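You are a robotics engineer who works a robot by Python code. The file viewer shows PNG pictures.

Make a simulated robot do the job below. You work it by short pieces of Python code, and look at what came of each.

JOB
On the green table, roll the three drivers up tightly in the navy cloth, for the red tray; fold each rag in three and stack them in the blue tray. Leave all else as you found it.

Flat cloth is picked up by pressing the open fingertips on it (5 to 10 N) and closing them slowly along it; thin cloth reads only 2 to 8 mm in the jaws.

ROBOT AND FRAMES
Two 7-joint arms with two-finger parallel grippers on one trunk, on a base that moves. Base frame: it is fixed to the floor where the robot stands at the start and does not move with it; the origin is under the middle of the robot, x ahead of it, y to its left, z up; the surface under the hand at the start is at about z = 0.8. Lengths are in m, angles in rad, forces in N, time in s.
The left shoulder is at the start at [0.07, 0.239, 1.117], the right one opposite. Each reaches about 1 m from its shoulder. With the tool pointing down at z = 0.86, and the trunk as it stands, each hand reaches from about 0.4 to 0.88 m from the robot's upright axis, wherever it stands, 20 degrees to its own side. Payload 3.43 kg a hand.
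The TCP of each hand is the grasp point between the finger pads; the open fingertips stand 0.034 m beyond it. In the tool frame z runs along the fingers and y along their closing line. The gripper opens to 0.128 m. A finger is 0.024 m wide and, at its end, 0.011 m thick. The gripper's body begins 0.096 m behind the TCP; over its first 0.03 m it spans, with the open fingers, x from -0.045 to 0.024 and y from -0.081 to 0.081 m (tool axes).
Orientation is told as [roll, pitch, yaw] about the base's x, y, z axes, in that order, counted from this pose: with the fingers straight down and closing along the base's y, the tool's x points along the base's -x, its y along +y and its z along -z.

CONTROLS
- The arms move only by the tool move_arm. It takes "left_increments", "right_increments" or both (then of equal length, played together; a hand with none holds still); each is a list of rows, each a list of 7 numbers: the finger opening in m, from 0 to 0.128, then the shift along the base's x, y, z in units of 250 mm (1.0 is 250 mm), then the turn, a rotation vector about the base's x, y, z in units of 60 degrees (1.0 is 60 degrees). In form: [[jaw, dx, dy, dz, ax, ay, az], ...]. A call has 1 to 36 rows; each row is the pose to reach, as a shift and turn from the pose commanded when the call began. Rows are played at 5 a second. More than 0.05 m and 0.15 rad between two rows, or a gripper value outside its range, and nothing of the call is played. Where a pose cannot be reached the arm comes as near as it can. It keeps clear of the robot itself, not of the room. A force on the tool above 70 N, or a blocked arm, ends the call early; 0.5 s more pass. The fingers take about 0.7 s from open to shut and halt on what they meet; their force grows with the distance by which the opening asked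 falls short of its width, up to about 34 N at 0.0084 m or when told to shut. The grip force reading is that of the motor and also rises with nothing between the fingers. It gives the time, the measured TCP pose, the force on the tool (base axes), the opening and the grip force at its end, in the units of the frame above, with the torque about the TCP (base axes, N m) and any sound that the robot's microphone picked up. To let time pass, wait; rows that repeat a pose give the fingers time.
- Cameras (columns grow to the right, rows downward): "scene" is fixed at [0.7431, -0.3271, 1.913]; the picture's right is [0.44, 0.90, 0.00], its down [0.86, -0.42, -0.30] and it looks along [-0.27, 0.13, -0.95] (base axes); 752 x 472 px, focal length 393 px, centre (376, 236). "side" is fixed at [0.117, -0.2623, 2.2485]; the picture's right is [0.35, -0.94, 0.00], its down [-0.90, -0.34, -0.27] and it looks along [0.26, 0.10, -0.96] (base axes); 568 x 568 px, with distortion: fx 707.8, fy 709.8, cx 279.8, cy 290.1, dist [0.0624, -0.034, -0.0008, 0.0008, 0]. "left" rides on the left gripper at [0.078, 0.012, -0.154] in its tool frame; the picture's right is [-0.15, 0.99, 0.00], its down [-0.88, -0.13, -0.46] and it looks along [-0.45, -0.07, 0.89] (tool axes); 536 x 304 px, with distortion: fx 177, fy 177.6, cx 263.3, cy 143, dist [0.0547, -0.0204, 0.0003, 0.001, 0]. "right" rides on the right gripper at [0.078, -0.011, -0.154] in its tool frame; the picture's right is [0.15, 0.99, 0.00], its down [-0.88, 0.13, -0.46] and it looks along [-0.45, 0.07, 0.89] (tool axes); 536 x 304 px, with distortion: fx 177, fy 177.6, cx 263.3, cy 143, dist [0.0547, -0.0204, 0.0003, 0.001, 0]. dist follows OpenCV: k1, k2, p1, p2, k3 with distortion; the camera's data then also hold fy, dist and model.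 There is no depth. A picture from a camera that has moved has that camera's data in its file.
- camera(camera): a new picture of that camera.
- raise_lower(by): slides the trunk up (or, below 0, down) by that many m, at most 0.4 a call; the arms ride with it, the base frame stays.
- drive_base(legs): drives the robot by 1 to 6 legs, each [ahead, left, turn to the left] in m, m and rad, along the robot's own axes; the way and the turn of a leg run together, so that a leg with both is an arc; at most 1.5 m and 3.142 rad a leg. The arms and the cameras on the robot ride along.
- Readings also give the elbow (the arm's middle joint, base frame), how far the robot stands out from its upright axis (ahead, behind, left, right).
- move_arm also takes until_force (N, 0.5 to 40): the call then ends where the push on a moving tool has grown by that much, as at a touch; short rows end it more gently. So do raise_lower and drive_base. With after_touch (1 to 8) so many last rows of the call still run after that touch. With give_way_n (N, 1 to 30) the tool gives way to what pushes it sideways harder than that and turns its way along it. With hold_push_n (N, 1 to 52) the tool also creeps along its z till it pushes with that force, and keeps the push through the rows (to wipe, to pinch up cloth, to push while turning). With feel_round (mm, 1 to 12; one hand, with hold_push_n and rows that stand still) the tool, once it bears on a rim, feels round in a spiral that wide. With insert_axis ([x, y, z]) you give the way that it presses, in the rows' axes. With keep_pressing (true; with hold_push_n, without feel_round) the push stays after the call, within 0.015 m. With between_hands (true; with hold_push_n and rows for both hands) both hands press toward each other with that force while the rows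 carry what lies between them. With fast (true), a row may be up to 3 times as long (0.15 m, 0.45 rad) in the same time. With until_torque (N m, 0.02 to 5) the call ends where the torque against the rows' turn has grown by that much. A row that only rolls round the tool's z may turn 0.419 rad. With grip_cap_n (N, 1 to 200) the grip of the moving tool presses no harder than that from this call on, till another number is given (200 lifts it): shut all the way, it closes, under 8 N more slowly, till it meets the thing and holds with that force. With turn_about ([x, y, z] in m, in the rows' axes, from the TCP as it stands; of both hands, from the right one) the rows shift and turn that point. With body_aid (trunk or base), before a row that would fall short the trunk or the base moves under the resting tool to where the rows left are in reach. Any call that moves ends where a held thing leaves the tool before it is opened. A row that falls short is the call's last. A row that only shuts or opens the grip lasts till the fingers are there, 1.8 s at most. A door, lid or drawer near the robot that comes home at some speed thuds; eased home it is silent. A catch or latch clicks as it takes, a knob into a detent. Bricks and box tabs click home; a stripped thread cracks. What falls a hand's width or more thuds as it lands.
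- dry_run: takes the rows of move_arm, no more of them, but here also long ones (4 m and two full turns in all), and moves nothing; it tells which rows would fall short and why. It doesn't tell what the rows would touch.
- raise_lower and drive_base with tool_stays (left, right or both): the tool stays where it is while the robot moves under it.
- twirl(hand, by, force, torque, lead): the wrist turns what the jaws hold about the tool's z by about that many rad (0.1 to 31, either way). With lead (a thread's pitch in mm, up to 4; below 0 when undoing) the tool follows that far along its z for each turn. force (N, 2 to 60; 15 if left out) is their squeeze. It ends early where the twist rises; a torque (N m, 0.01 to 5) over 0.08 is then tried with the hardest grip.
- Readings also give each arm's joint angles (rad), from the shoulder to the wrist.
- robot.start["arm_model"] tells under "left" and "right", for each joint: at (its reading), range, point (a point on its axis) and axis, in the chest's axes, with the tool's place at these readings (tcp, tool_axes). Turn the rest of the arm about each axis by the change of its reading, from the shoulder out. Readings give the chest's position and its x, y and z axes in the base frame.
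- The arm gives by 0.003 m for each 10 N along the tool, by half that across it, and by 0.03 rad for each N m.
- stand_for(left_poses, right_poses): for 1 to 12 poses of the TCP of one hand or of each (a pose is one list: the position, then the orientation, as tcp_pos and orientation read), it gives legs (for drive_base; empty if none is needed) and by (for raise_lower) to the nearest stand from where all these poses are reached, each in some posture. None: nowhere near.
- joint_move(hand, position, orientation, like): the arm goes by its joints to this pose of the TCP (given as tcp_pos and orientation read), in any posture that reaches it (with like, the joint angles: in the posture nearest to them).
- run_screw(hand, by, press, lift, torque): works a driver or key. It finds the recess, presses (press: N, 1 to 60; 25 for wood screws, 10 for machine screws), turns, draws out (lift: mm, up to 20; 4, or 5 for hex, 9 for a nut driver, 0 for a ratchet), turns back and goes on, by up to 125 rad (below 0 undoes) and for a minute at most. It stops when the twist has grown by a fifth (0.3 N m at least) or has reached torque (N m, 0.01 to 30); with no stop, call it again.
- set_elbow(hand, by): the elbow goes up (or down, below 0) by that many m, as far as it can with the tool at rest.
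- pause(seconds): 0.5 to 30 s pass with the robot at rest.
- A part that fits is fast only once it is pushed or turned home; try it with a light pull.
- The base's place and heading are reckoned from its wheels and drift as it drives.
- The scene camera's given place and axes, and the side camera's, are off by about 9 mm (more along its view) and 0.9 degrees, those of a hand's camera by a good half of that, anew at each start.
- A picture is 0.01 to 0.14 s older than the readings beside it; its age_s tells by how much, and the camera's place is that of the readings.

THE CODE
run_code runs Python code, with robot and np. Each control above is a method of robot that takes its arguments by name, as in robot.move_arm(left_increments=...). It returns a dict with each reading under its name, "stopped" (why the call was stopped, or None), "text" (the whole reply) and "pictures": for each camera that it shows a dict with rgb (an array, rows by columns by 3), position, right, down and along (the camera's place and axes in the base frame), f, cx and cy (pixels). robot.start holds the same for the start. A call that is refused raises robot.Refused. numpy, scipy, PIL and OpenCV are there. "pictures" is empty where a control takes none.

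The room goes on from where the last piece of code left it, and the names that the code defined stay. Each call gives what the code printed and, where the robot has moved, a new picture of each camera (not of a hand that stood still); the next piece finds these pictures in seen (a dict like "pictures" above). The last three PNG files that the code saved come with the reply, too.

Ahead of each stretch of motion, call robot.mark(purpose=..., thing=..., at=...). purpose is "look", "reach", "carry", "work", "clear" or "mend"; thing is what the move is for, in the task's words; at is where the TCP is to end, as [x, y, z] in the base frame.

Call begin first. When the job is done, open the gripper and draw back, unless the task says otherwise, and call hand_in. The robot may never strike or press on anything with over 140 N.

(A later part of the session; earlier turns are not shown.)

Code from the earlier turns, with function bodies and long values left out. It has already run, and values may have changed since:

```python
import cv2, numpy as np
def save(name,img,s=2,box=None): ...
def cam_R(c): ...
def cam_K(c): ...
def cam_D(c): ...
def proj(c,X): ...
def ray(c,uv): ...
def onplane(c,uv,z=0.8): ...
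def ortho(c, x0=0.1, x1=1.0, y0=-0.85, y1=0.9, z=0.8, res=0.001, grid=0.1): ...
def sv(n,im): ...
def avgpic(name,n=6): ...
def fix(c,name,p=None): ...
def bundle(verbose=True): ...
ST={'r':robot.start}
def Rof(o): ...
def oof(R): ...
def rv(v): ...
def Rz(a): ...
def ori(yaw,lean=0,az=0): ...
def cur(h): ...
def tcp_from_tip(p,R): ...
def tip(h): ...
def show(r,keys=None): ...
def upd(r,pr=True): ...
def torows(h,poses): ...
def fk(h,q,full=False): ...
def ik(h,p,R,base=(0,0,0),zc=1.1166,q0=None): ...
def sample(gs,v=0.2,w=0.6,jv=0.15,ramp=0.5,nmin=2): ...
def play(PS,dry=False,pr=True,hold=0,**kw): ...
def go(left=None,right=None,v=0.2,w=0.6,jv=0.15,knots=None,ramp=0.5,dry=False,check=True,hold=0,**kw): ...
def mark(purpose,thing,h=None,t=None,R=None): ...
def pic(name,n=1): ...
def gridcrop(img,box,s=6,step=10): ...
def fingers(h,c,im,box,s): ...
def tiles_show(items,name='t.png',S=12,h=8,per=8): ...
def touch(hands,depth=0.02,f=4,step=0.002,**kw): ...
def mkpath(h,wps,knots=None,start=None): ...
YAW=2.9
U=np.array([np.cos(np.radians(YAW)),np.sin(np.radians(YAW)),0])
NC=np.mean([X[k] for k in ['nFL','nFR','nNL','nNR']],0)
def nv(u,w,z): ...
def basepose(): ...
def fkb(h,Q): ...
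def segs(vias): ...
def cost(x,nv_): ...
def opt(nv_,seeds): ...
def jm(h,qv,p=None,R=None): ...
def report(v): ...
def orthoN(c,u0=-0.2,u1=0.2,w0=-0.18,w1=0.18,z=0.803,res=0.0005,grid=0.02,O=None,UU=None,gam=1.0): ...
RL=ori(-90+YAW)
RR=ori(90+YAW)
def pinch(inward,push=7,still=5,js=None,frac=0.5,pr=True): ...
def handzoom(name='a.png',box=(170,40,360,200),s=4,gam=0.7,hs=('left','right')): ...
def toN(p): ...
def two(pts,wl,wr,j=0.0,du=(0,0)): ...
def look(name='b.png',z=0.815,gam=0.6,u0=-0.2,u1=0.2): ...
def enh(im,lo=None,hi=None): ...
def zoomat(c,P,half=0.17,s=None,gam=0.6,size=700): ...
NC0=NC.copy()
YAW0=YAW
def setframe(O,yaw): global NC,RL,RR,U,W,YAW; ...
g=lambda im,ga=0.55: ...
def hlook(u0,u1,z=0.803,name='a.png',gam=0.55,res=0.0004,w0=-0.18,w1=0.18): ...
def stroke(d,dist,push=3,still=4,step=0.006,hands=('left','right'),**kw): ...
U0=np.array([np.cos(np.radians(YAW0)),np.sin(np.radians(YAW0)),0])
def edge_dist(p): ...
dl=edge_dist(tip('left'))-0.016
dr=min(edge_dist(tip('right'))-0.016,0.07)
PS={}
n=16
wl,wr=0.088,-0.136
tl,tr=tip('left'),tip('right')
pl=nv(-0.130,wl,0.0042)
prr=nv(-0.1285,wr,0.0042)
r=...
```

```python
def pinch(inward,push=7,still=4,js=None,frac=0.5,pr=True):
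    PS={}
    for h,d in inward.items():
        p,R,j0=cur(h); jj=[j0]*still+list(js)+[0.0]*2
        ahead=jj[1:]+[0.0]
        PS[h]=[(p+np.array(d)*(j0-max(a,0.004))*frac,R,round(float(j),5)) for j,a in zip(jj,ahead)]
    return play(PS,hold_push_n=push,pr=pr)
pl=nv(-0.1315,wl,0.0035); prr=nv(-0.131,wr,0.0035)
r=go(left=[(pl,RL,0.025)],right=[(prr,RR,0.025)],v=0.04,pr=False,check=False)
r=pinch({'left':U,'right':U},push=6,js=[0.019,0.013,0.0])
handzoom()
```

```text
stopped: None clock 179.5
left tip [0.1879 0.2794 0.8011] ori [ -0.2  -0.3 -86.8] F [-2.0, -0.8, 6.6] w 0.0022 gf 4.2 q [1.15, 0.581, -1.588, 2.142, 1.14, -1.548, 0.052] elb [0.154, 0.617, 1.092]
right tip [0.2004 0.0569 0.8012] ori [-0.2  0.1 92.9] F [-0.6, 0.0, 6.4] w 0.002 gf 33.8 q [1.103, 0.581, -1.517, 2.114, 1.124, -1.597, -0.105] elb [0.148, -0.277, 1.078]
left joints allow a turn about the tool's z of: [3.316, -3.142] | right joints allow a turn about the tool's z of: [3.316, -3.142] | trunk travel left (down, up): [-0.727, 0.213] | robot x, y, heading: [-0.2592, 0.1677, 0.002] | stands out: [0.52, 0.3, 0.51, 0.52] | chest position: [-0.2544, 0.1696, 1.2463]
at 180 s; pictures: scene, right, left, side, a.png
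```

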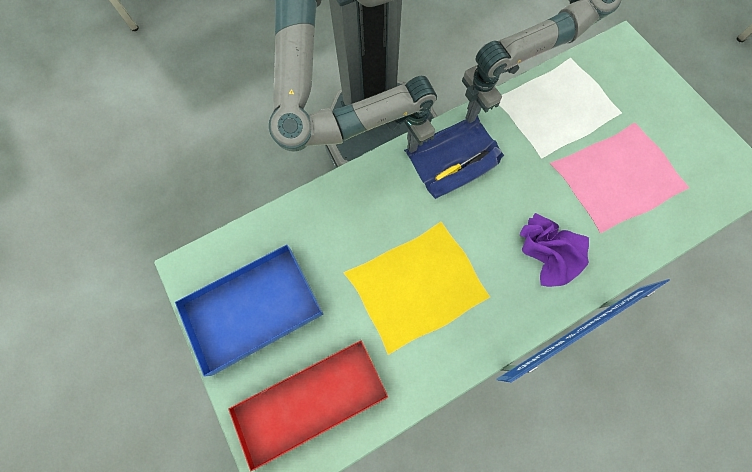

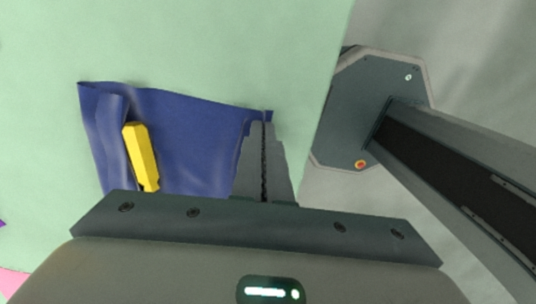

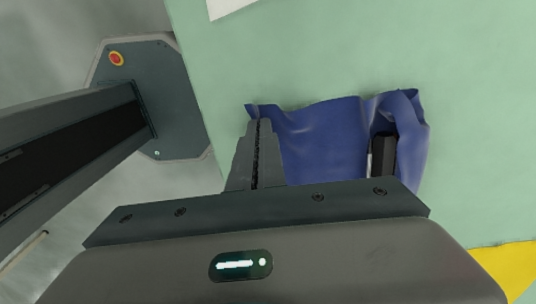

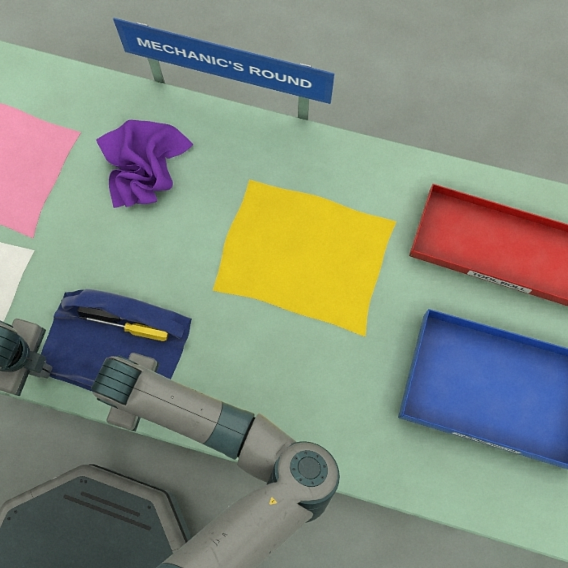

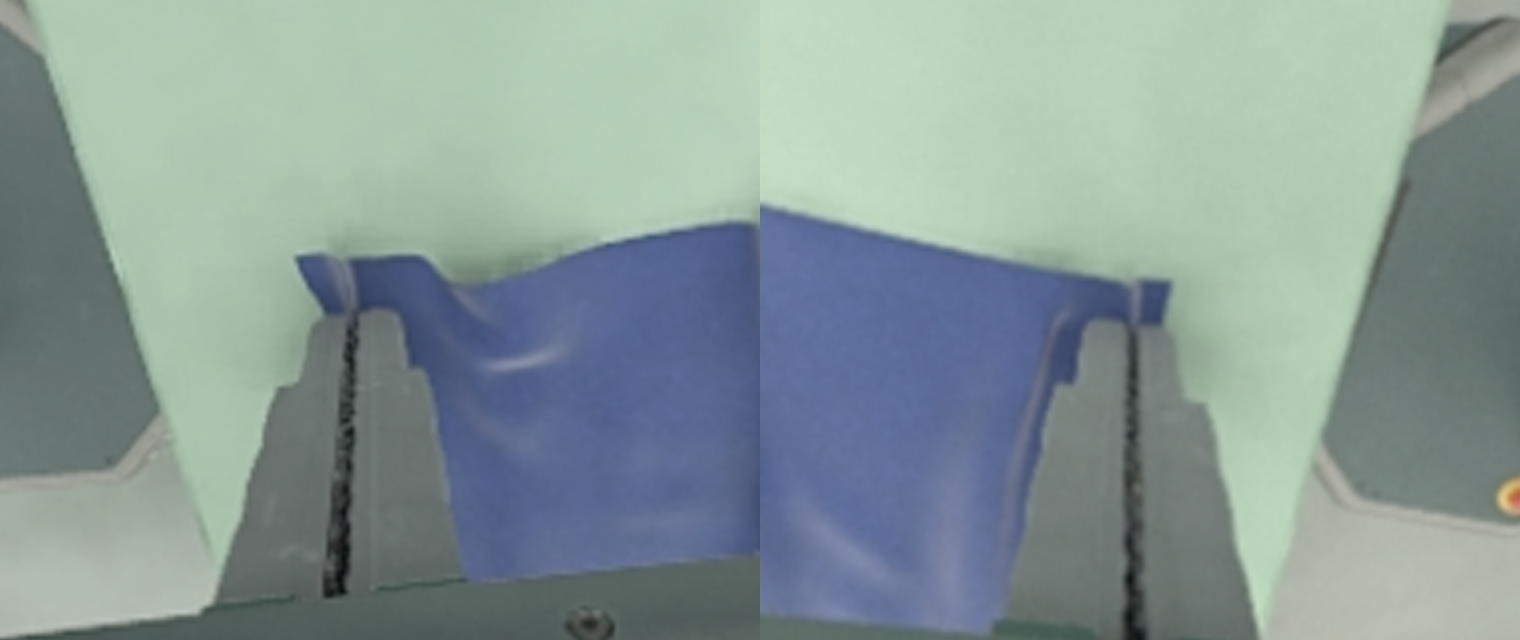

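```python
mark('mend','navy cloth',t=nv(0.13,wl,0.30),R=RL)
r=go(**two([(-0.118,0.03,0),(-0.088,0.088,0),(-0.035,0.128,0),(0.03,0.145,0),(0.10,0.175,0)],wl,wr),v=0.07)
look(u0=-0.08,u1=0.26,z=0.812)
```

```text
dry 25 every row is in reach
stopped: None clock 184.9
left tip [0.4093 0.2912 0.9726] ori [  0.3   0.2 -87.3] F [-1.1, -0.8, -0.8] w 0.0022 gf 3.4 q [1.47, 0.45, -1.408, 1.524, 1.463, -1.682, -0.463] elb [0.21, 0.566, 1.211]
right tip [0.4207 0.0671 0.9716] ori [ 0.   0.1 92.9] F [-0.1, 1.5, -0.1] w 0.0017 gf 34.2 q [1.436, 0.391, -1.349, 1.454, 1.421, -1.723, -0.585] elb [0.217, -0.203, 1.199]
left joints allow a turn about the tool's z of: [2.443, -3.491] | right joints allow a turn about the tool's z of: [3.665, -2.269] | trunk travel left (down, up): [-0.727, 0.213] | robot x, y, heading: [-0.2592, 0.1677, 0.002] | stands out: [0.74, 0.3, 0.47, 0.45] | chest position: [-0.252, 0.1699, 1.246]
at 185 s; pictures: scene, right, left, side, b.png
```

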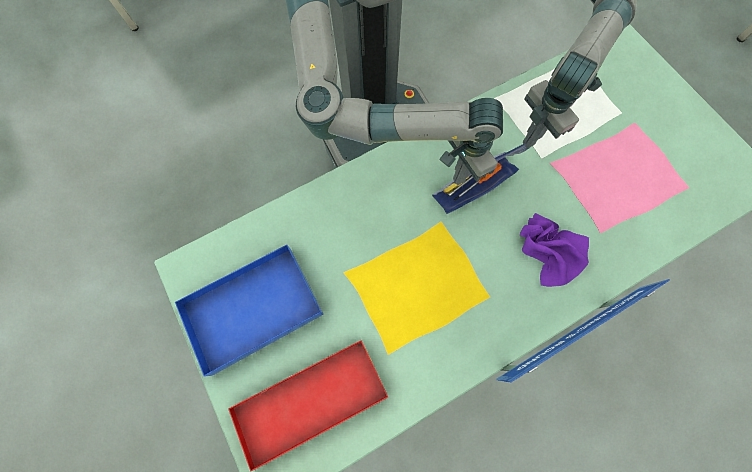

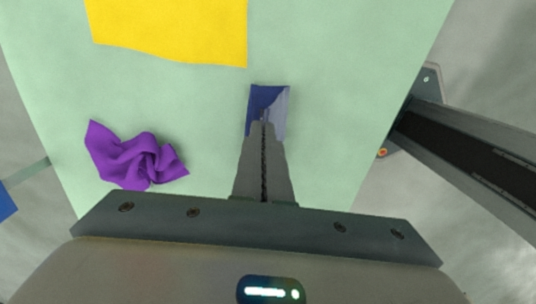

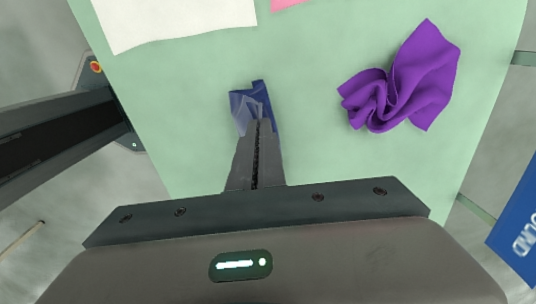

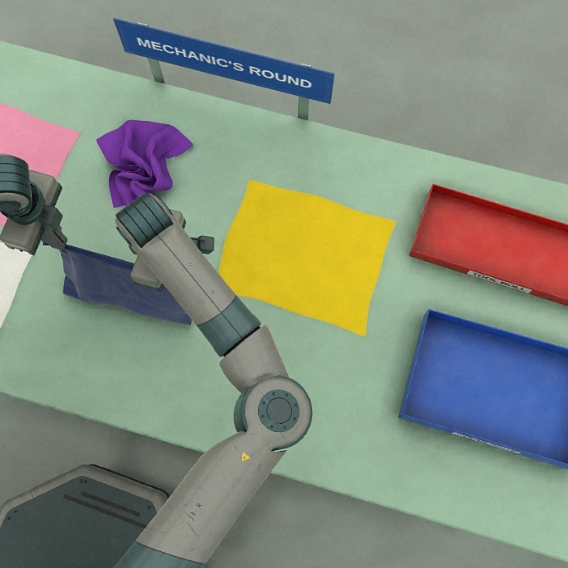

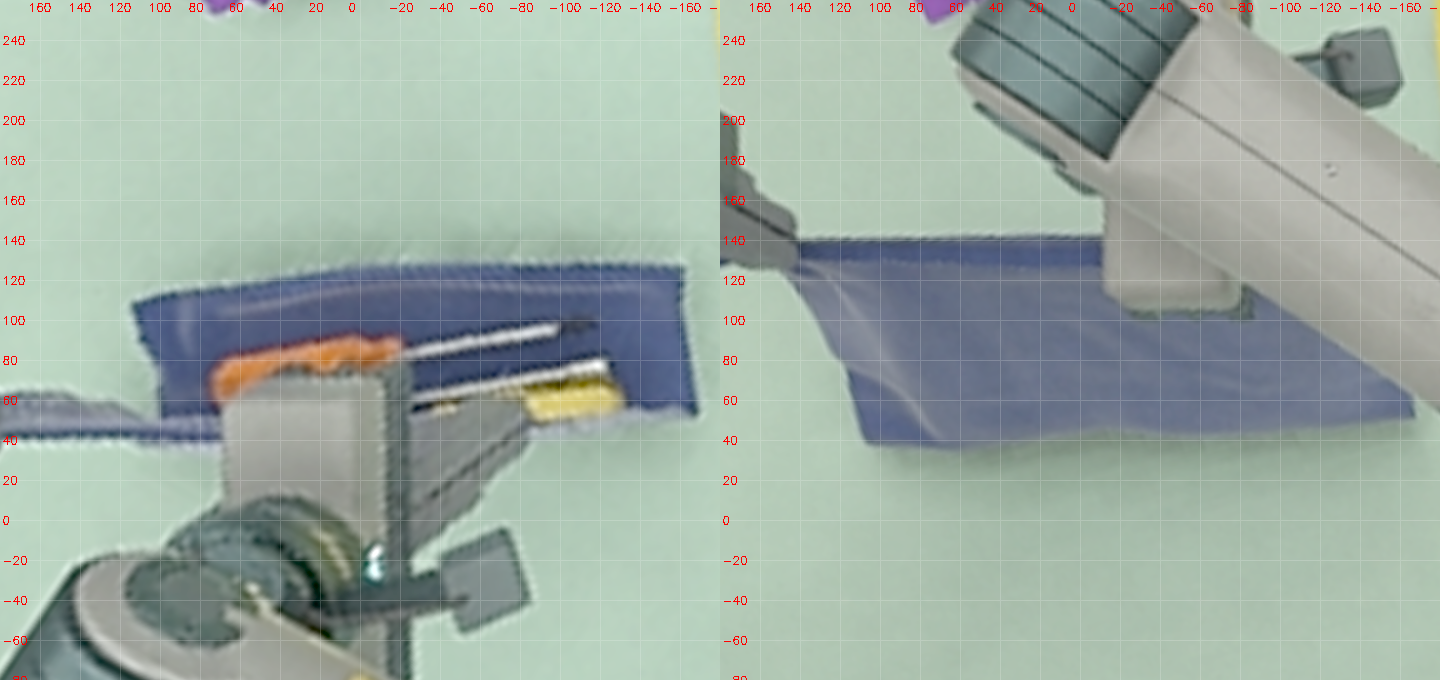

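```python
r=go(**two([(0.16,0.20,3),(0.195,0.25,6),(0.185,0.295,6),(0.15,0.318,3)],wl,wr),v=0.06)
look(u0=-0.02,u1=0.32,z=0.812)
sv('a.png',np.hstack([zoomat(pic(c,3),nv(0.15,-0.02,0.13),0.22) for c in ('scene','side')]))
```

```text
dry 21 every row is in reach
stopped: None clock 189.8
left tip [0.4596 0.2929 1.118 ] ori [  3.    0.1 -86.9] F [-0.5, -0.1, -0.7] w 0.0022 gf 3.6 q [1.714, 0.372, -1.414, 1.286, 1.592, -1.777, -0.593] elb [0.218, 0.535, 1.31]
right tip [0.4705 0.0695 1.1186] ori [-3.  -0.1 93. ] F [0.0, 0.8, 0.0] w 0.0017 gf 34.0 q [1.684, 0.309, -1.353, 1.213, 1.541, -1.805, -0.717] elb [0.226, -0.169, 1.301]
left joints allow a turn about the tool's z of: [2.269, -3.665] | right joints allow a turn about the tool's z of: [3.665, -2.269] | trunk travel left (down, up): [-0.727, 0.213] | robot x, y, heading: [-0.2592, 0.1677, 0.002] | stands out: [0.79, 0.3, 0.44, 0.42] | chest position: [-0.2518, 0.1699, 1.2465]
at 191 s; pictures: scene, right, left, side, b.png, a.png
```

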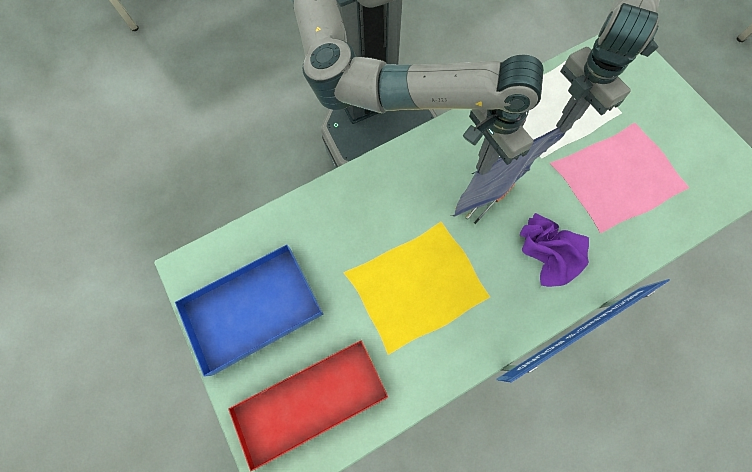

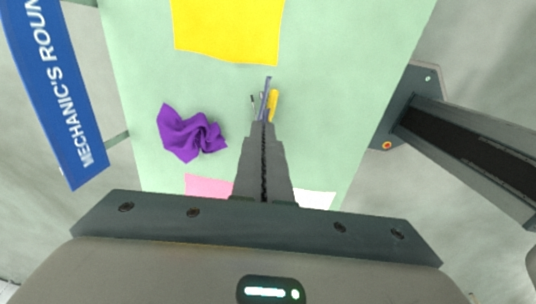

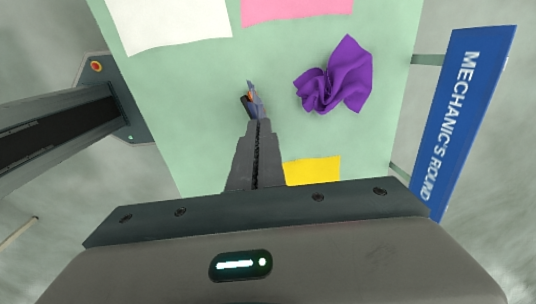

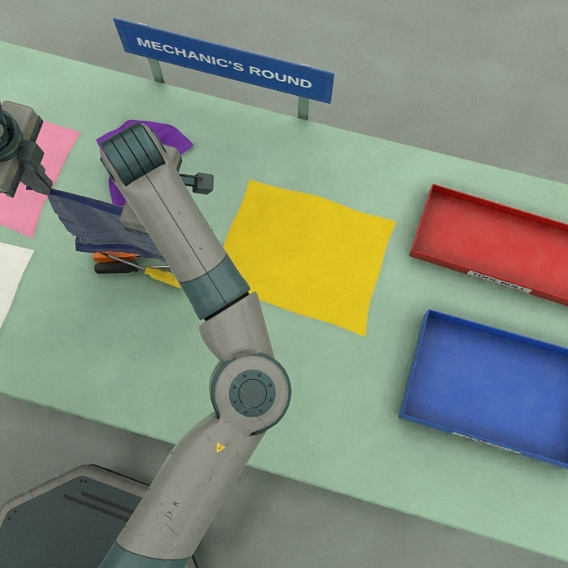

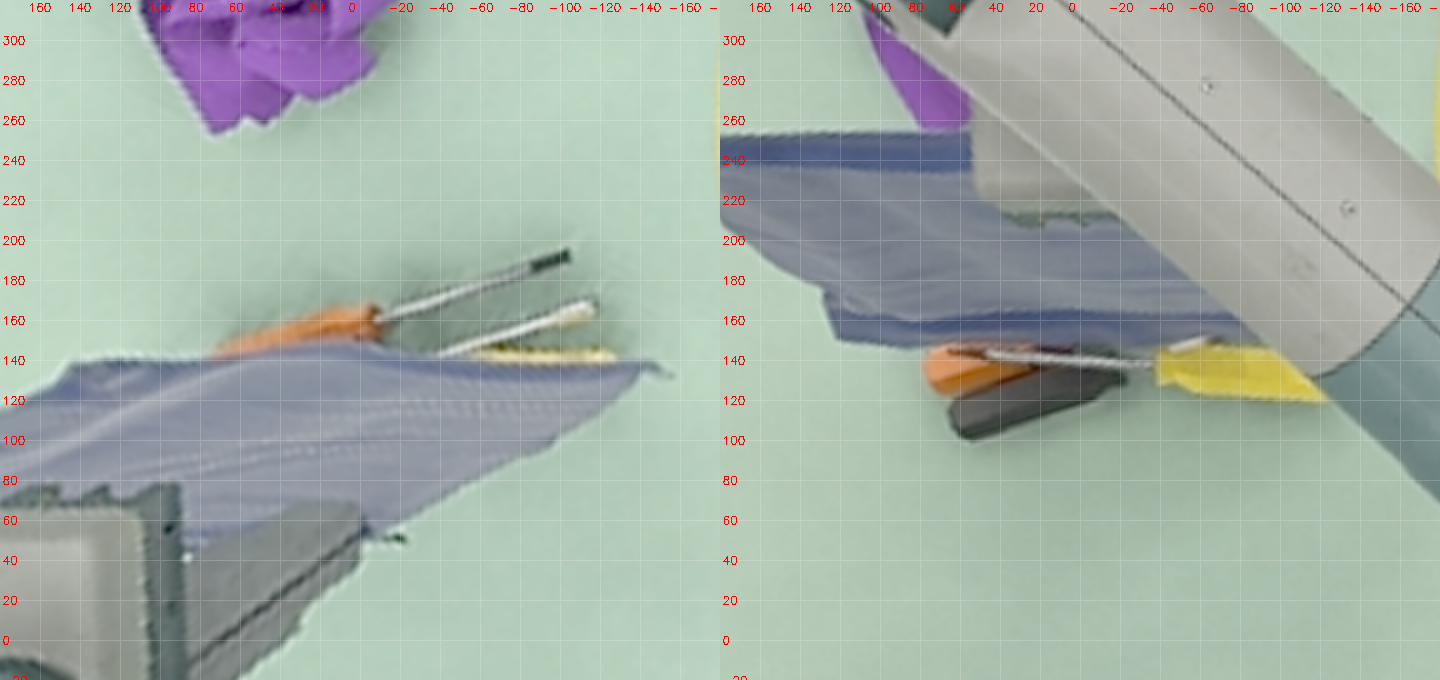

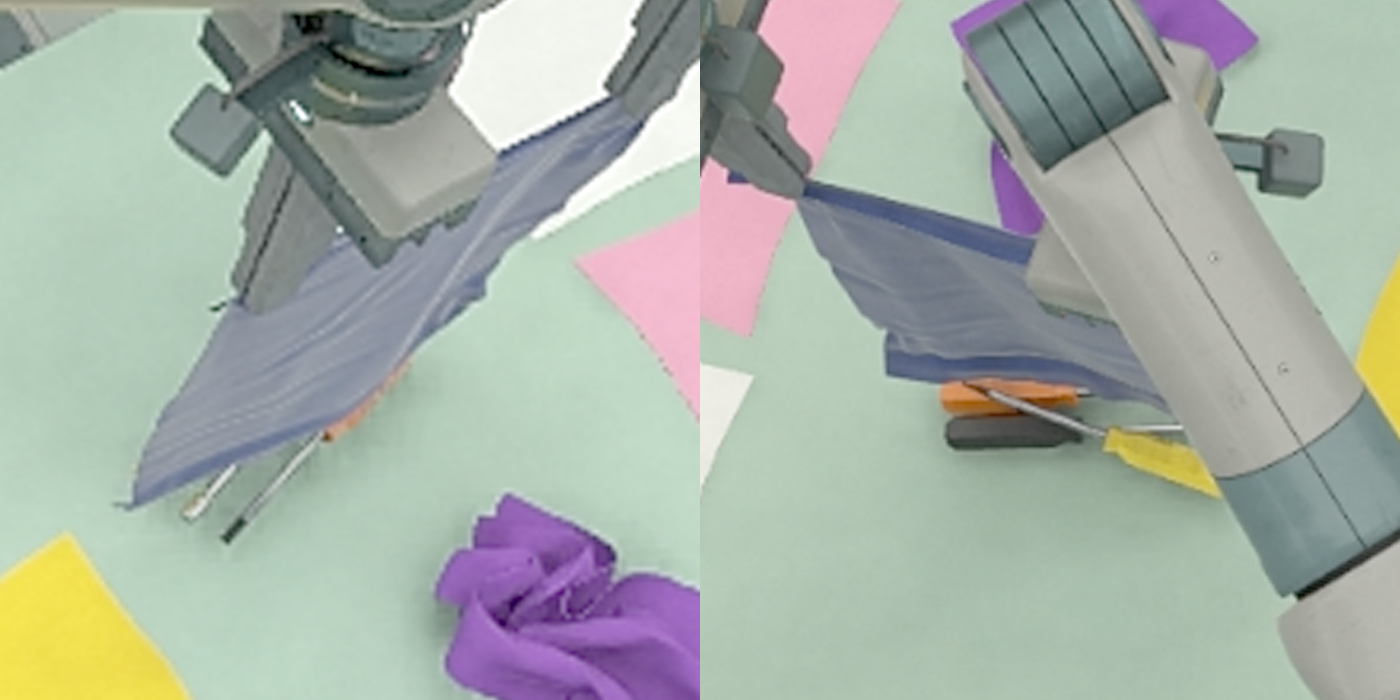

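```python
cl,cr,cs,cd=[pic(c,6) for c in ('left','right','scene','side')]
sv('a.png',np.hstack([g(gridcrop(cl['rgb'],(228,70,288,130),12)),g(gridcrop(cr['rgb'],(238,68,298,128),12))]))
sv('b.png',np.hstack([g(gridcrop(cs['rgb'],(445,165,535,230),9)),g(gridcrop(cd['rgb'],(60,215,150,280),9))]))
def tri(obs):
    A=np.zeros((3,3));b_=np.zeros(3)
    for c,uv in obs:
        d=ray(c,uv)[0]; M=np.eye(3)-np.outer(d,d); A+=M; b_+=M@np.array(c['position'])
    P_=np.linalg.solve(A,b_); return P_,[np.round(proj(c,P_)-np.array(uv),1) for c,uv in obs]
```

```text
at 191 s; pictures: a.png, b.png
```

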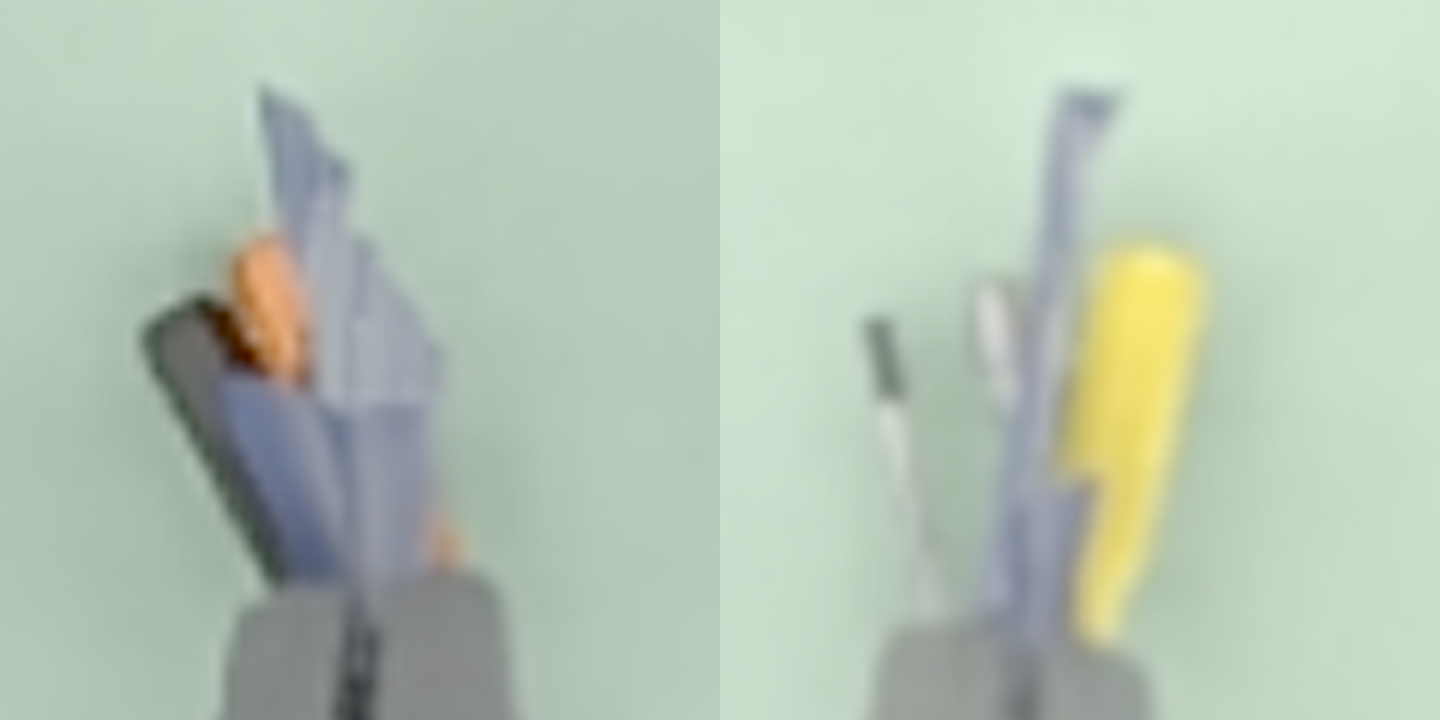

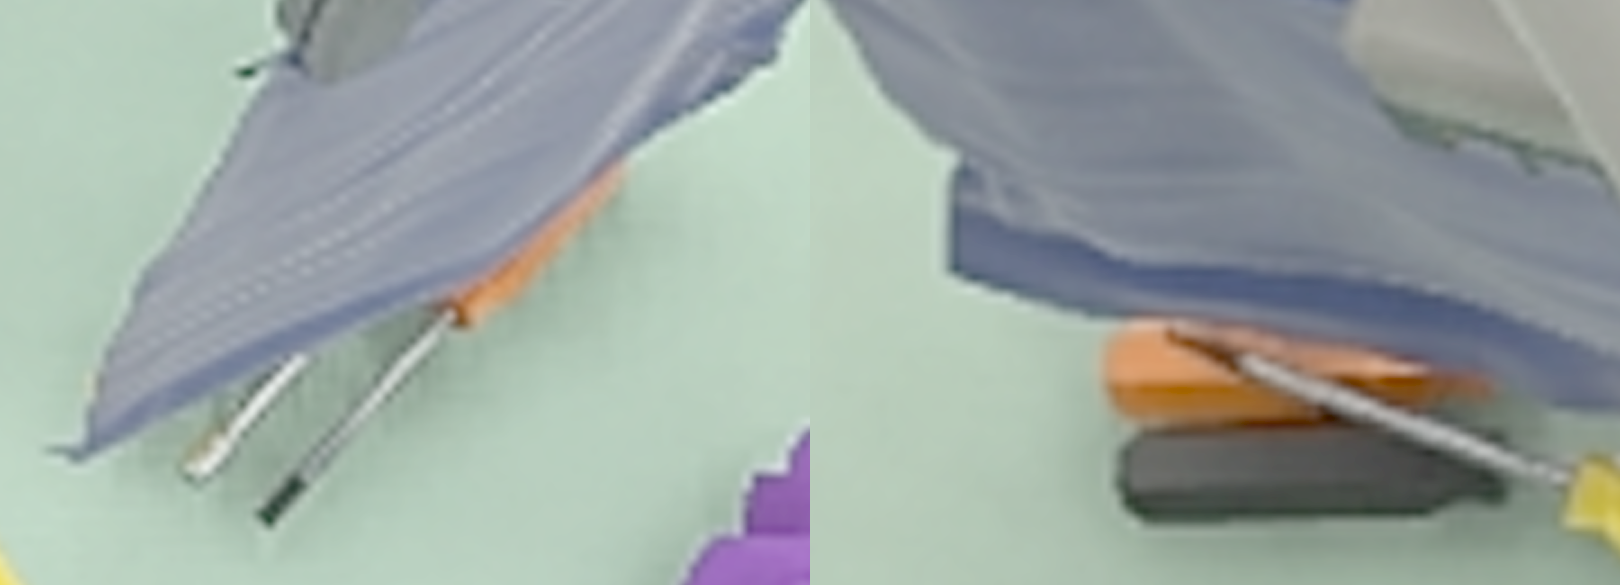

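```python
cs=pic('scene',3); cd=pic('side',3)
sv('a.png',cs['rgb']); sv('b.png',cd['rgb'])
print(ST['r']['text'])
```

```text
clock: 189.8
left_tcp_pos: [0.4578, 0.2927, 1.152]
left_orientation: [0.052, 0.002, -1.517]
left_ft_force: [-0.5, -0.1, -0.7]
left_ft_torque: [-0.08, -0.11, -0.01]
left_width: 0.0022
left_gripper_force: 3.6
left_joint angles: [1.714, 0.372, -1.414, 1.286, 1.592, -1.777, -0.593]
left_elbow: [0.218, 0.535, 1.31]
right_tcp_pos: [0.4687, 0.0693, 1.1526]
right_orientation: [-0.052, -0.002, 1.623]
right_ft_force: [0.0, 0.8, 0.0]
right_ft_torque: [-0.03, 0.04, -0.02]
right_width: 0.0017
right_gripper_force: 34.0
right_joint angles: [1.684, 0.309, -1.353, 1.213, 1.541, -1.805, -0.717]
right_elbow: [0.226, -0.169, 1.301]
left joints allow a turn about the tool's z of: [2.269, -3.665]
right joints allow a turn about the tool's z of: [3.665, -2.269]
trunk travel left (down, up): [-0.727, 0.213]
robot x, y, heading: [-0.2592, 0.1677, 0.002]
stands out: [0.79, 0.3, 0.44, 0.42]
chest position: [-0.2518, 0.1699, 1.2465]
chest axes: [[1.0, 0.0004, -0.0052], [-0.0004, 1.0, -0.0001], [0.0052, 0.0001, 1.0]]
at 191 s; pictures: a.png, b.png
```

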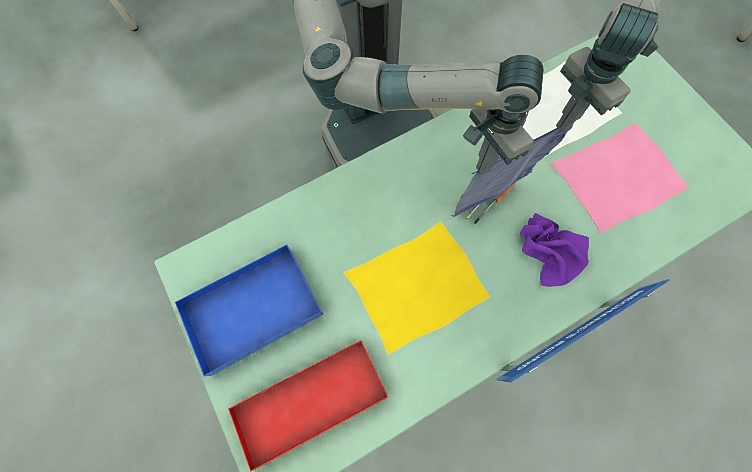

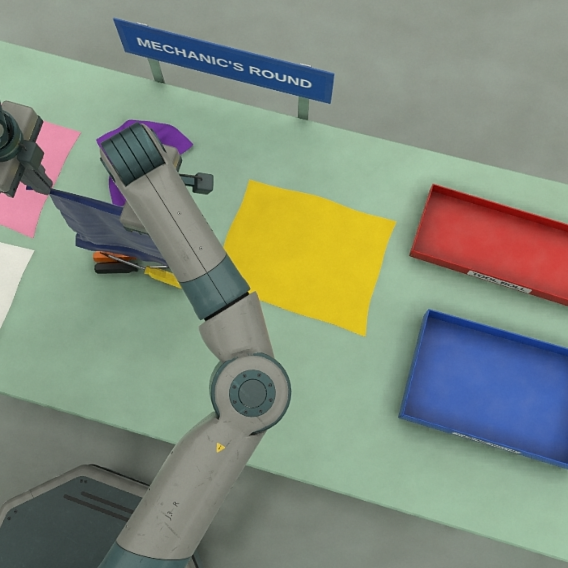

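```python
print(toN(tip('left')),toN(tip('right')))
dw=-0.135
def lay_path(dw):
    pts=[(0.13,0.352,0,0.0),(0.0,0.362,0,0.35),(-0.16,0.335,0,0.9),(-0.215,0.275,0,1),(-0.15,0.255,0,1),(-0.02,0.205,5,1),(0.07,0.105,10,1),(0.102,0.03,5,1),(0.108,0.007,0,1)]
    L=[(nv(u,wl+dw*s,z),ori(-90+YAW,a,YAW),0.0) for u,z,a,s in pts]; R=[(nv(u,wr+dw*s,z),ori(90+YAW,a,YAW),0.0) for u,z,a,s in pts]
    return L,R
L,R=lay_path(dw)
go(left=L,right=R,v=0.16,dry=True)
for u,z in [(-0.15,0.255),(-0.02,0.205),(0.07,0.105),(0.102,0.03),(0.108,0.007)]: print(np.hypot(u+0.186,z))
```

```text
[0.1505 0.0874 0.318 ] [ 0.1501 -0.1363  0.3186]
dry 31 every row is in reach
0.2575286391840721
0.26378210705049726
0.27669658472774833
0.2895582842883277
0.29408332152640004
at 191 s; pictures: scene, side
```

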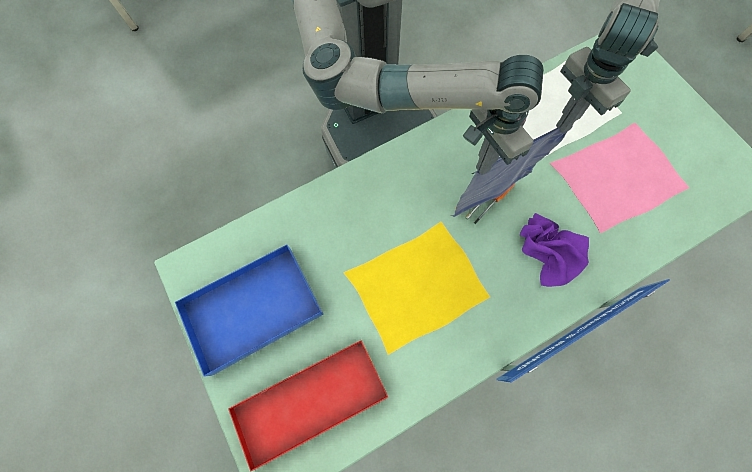

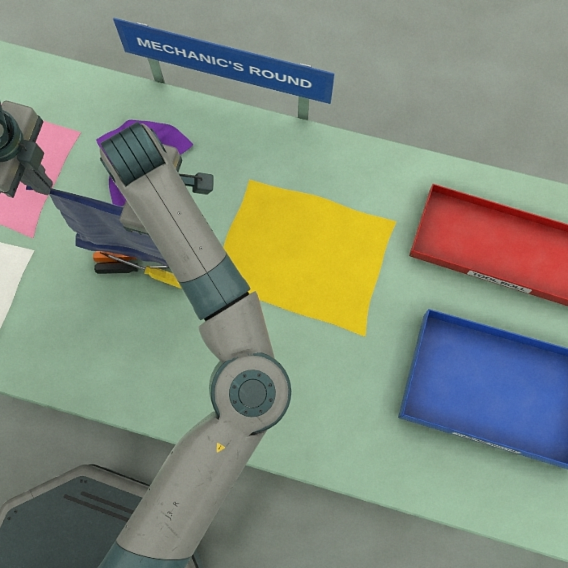

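```python
dw=-0.265
mark('mend','navy cloth',t=nv(0.113,wl+dw,0.007),R=ori(-90+YAW))
go(**two([(0.135,0.352,0),(0.0,0.365,0),(-0.205,0.34,0)],wl,wr),v=0.18)
r=robot.drive_base(legs=[[0.013,dw,0]]); upd(r)
print(toN(tip('left')),toN(tip('right')))
P=[(-0.215,0.275,0),(-0.15,0.255,0),(-0.02,0.205,5),(0.072,0.105,10),(0.107,0.03,5),(0.113,0.007,0)]
go(**two(P,wl+dw,wr+dw),v=0.15,dry=True)
```

```text
dry 14 every row is in reach
stopped: None clock 194.6
left tip [0.1038 0.2757 1.1399] ori [ -0.1   0.  -87.1] F [0.0, -1.0, -0.1] w 0.0022 gf 3.7 q [1.944, 0.553, -1.401, 2.374, 2.051, -1.588, 0.332] elb [0.165, 0.607, 1.391]
right tip [0.1158 0.0514 1.1401] ori [ 0.1  0.2 93. ] F [0.1, 1.6, 0.0] w 0.0017 gf 33.7 q [1.948, 0.592, -1.422, 2.356, 2.044, -1.599, 0.171] elb [0.157, -0.282, 1.389]
left joints allow a turn about the tool's z of: [3.491, -3.665] | right joints allow a turn about the tool's z of: [3.665, -3.316] | trunk travel left (down, up): [-0.727, 0.213] | robot x, y, heading: [-0.2592, 0.1677, 0.002] | stands out: [0.51, 0.3, 0.51, 0.52] | chest position: [-0.2537, 0.1696, 1.2464]
stopped: None clock 197.0
left tip [0.1195 0.0114 1.14  ] ori [ -0.2   0.  -86.9] F [-0.7, -0.7, -0.4] w 0.0022 gf 3.8 q [1.943, 0.553, -1.401, 2.372, 2.051, -1.588, 0.332] elb [0.179, 0.344, 1.391]
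right tip [ 0.1316 -0.2127  1.1401] ori [ 0.1  0.1 93.1] F [0.1, 1.0, 0.2] w 0.0017 gf 34.3 q [1.948, 0.592, -1.422, 2.358, 2.044, -1.599, 0.173] elb [0.174, -0.545, 1.389]
trunk travel left (down, up): [-0.727, 0.213] | robot x, y, heading: [-0.2465, -0.0965, 0.006] | stands out: [0.51, 0.3, 0.51, 0.52] | chest position: [-0.2381, -0.0954, 1.2463]
[-0.2033 -0.1765  0.34  ] [-0.2025 -0.4009  0.3401]
dry 20 every row is in reach
at 197 s; pictures: scene, right, left, side
```

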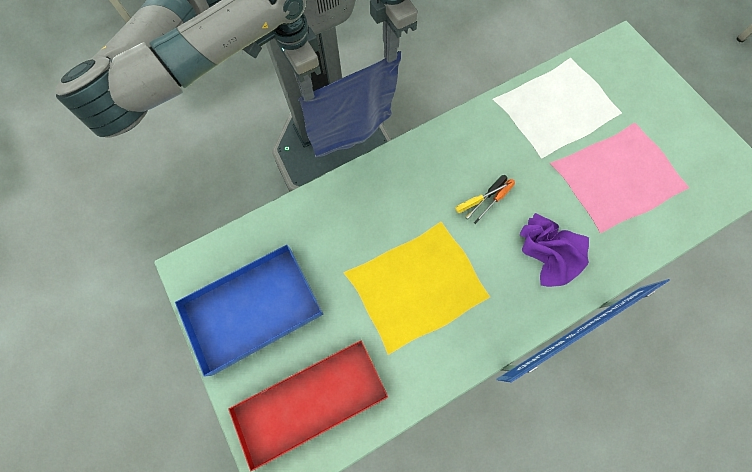

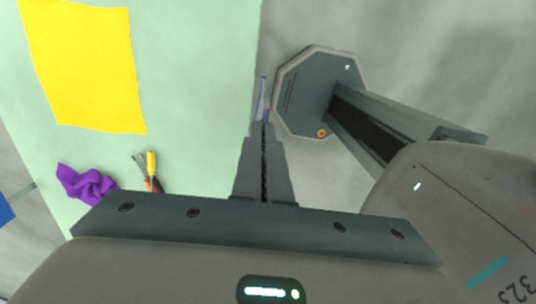

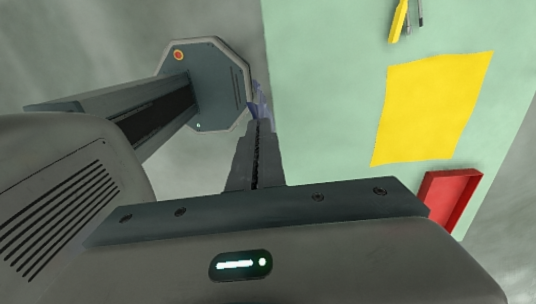

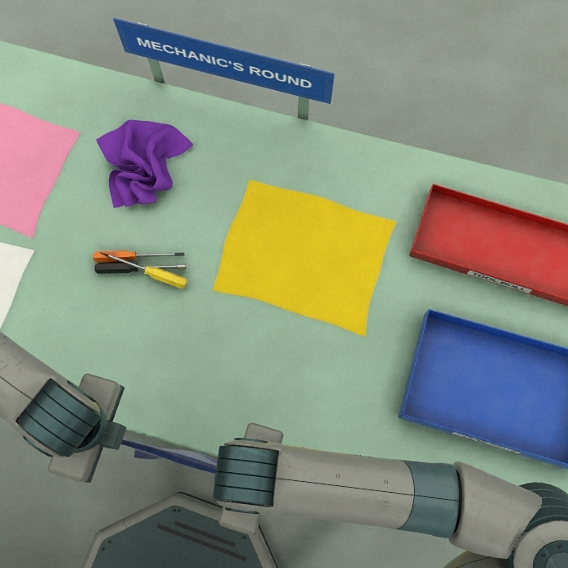

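```python
cs=pic('scene',6); cd=pic('side',6); cl=pic('left',4); cr=pic('right',4)
CS1,CD1=cs,cd
sv('a.png',np.hstack([orthoN(c,0.06,0.26,-0.2,0.14,z=0.812,res=0.0004,gam=0.8) for c in (cs,cd)]))
sv('b.png',np.hstack([orthoN(c,-0.24,0.24,-0.58,-0.1,z=0.80,res=0.001,grid=0.04) for c in (cd,cl,cr)]))
```

```text
at 198 s; pictures: a.png, b.png
```

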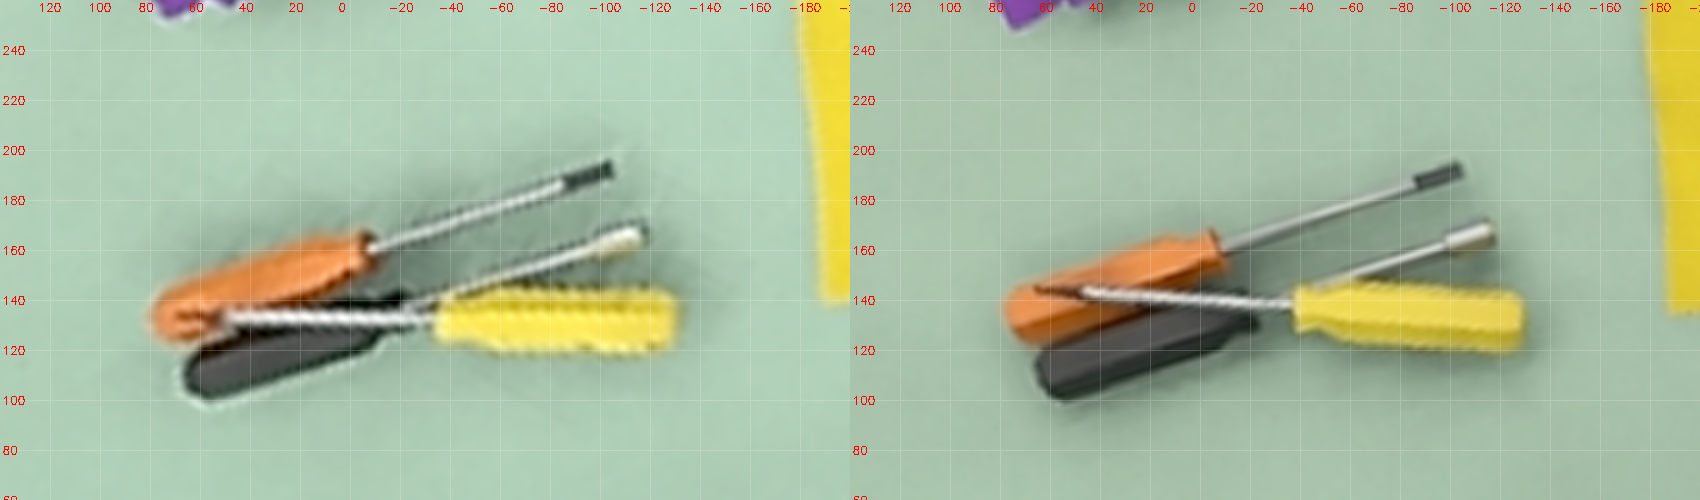

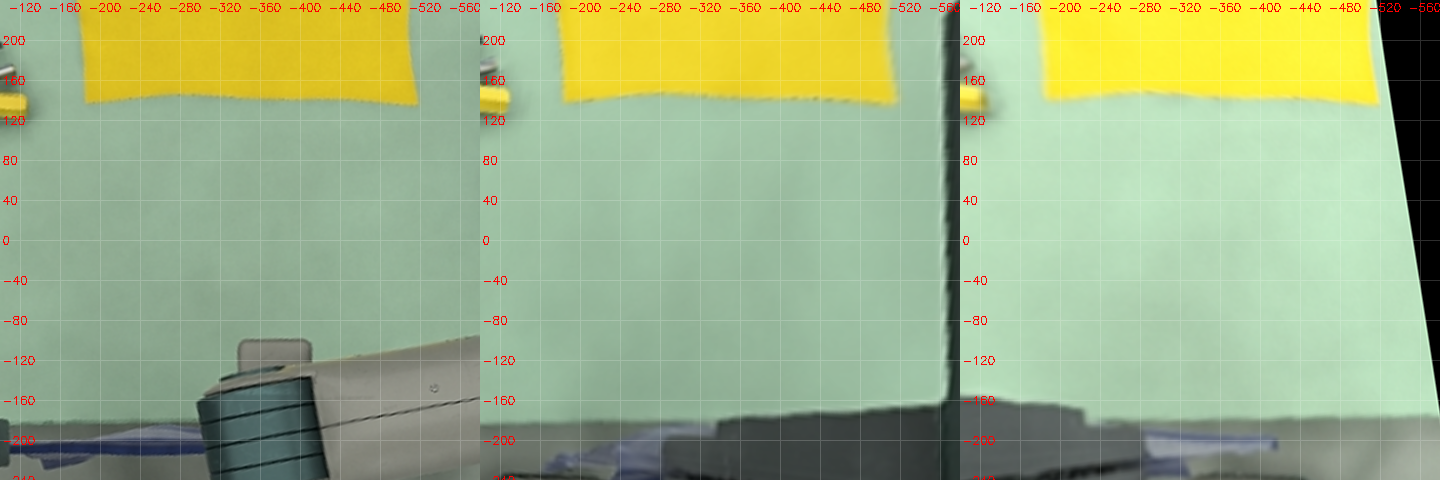

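```python
mark('mend','navy cloth',t=nv(0.111,wl+dw,0.007),R=ori(-90+YAW))
P=[(-0.212,0.275,0),(-0.15,0.252,0),(-0.02,0.203,5),(0.072,0.105,8),(0.105,0.03,4),(0.111,0.007,0)]
go(**two(P,wl+dw,wr+dw),v=0.14)
look('b.png',z=0.802) if False else None
sv('b.png',np.hstack([orthoN(pic(c,3),-0.24,0.18,-0.48,-0.1,z=0.802,res=0.0007,gam=0.6) for c in ['scene','side']]))
hlook(-0.06,0.16,w0=-0.48,w1=-0.1,res=0.0005)
```

```text
dry 21 every row is in reach
stopped: None clock 202.5
left tip [0.4321 0.0284 0.8068] ori [ -0.1  -0.1 -87. ] F [-0.7, -0.3, 0.6] w 0.0022 gf 3.8 q [1.384, 0.403, -1.714, 1.381, 1.436, -1.325, -0.517] elb [0.225, 0.285, 1.166]
right tip [ 0.444  -0.1947  0.8073] ori [-0.4  0.1 93.1] F [-0.5, 0.3, 0.7] w 0.0017 gf 33.8 q [1.388, 0.356, -1.719, 1.325, 1.44, -1.321, -0.621] elb [0.233, -0.451, 1.166]
left joints allow a turn about the tool's z of: [2.443, -3.491] | right joints allow a turn about the tool's z of: [3.665, -2.269] | trunk travel left (down, up): [-0.727, 0.213] | robot x, y, heading: [-0.2466, -0.0964, 0.006] | stands out: [0.75, 0.3, 0.46, 0.44] | chest position: [-0.2366, -0.0939, 1.2459]
at 203 s; pictures: scene, right, left, side, b.png, a.png
```

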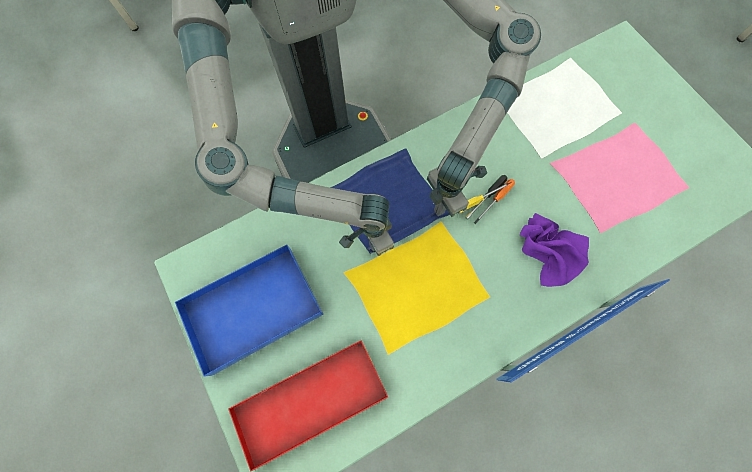

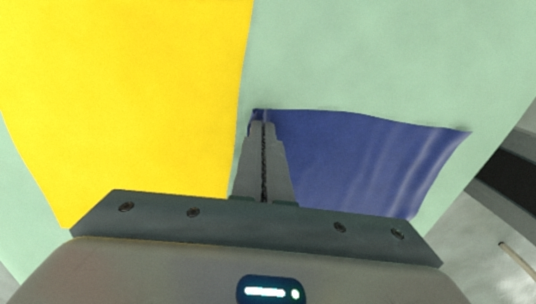

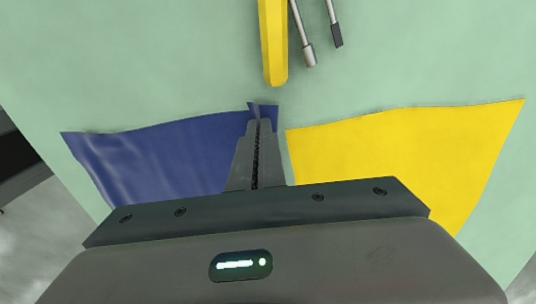

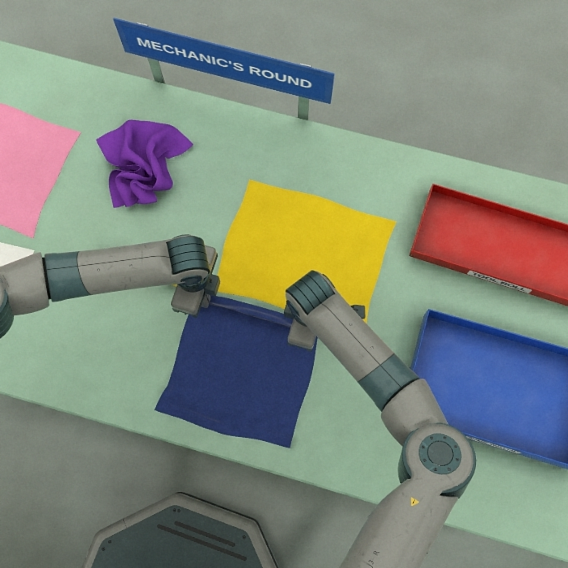

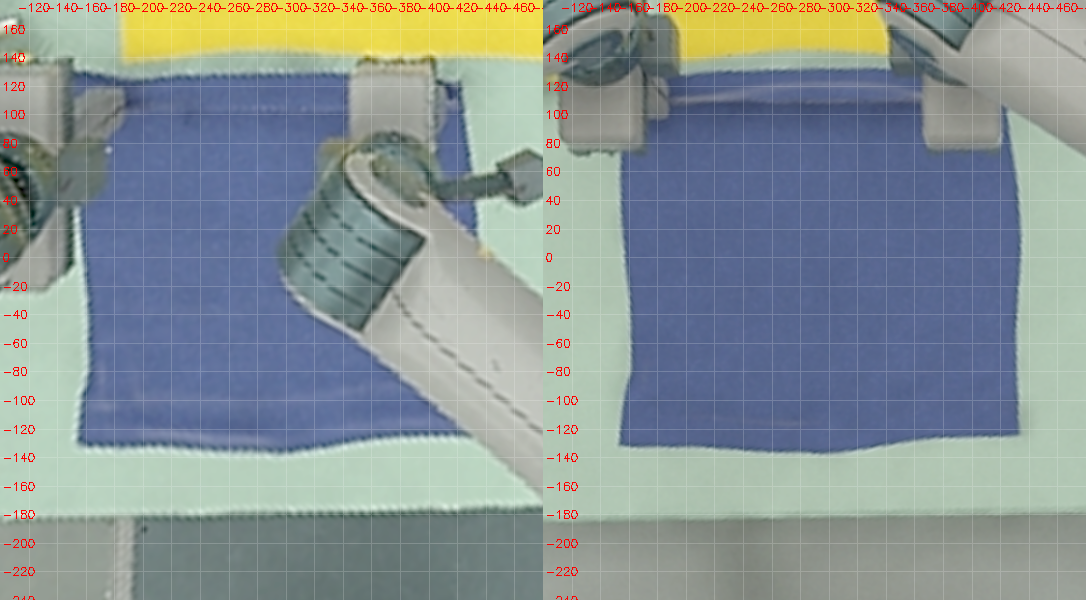

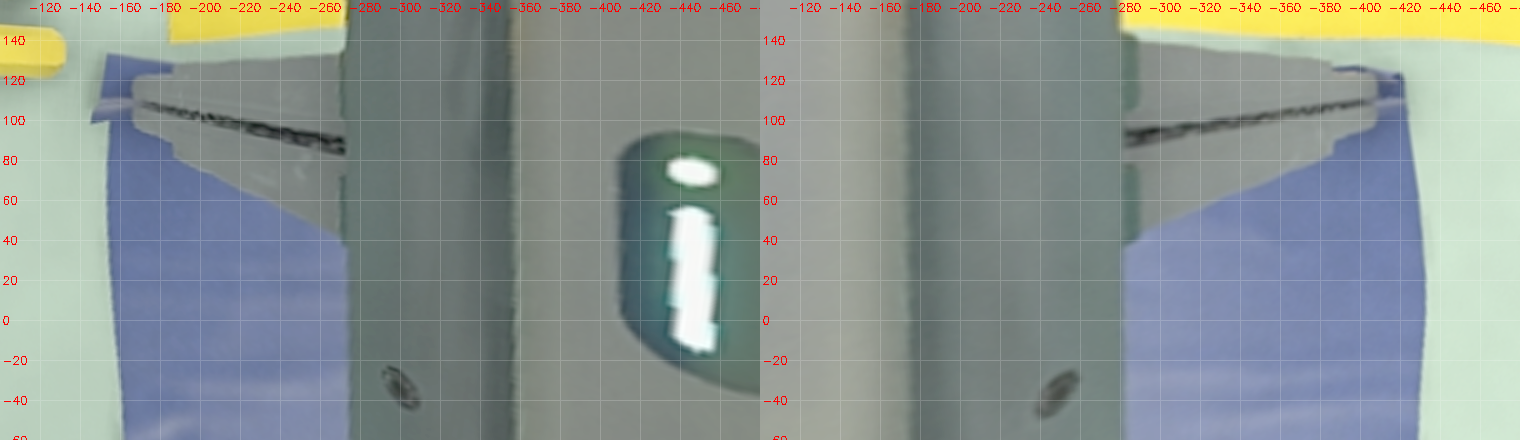

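```python
a=[]
for h in ('left','right'):
    c=pic(h,6); im=g(c['rgb'][85:175,215:305]); a.append(cv2.resize(im,None,fx=8,fy=8,interpolation=cv2.INTER_CUBIC))
    p,R,j=cur(h); t=tip(h)
    for dz in (0,0.01,0.02,0.03,0.04):
        q=t-R[:,2]*dz+R[:,0]*0.012; uv=proj(c,q); cv2.circle(a[-1],(int((uv[0]-215+.5)*8),int((uv[1]-85+.5)*8)),3,(255,0,0),-1)
sv('a.png',np.hstack(a))
c=pic('side',6); sv('b.png',orthoN(c,-0.16,0.16,-0.46,-0.12,z=0.802,res=0.0004,gam=0.5,grid=0))
```

```text
at 203 s; pictures: a.png, b.png
```

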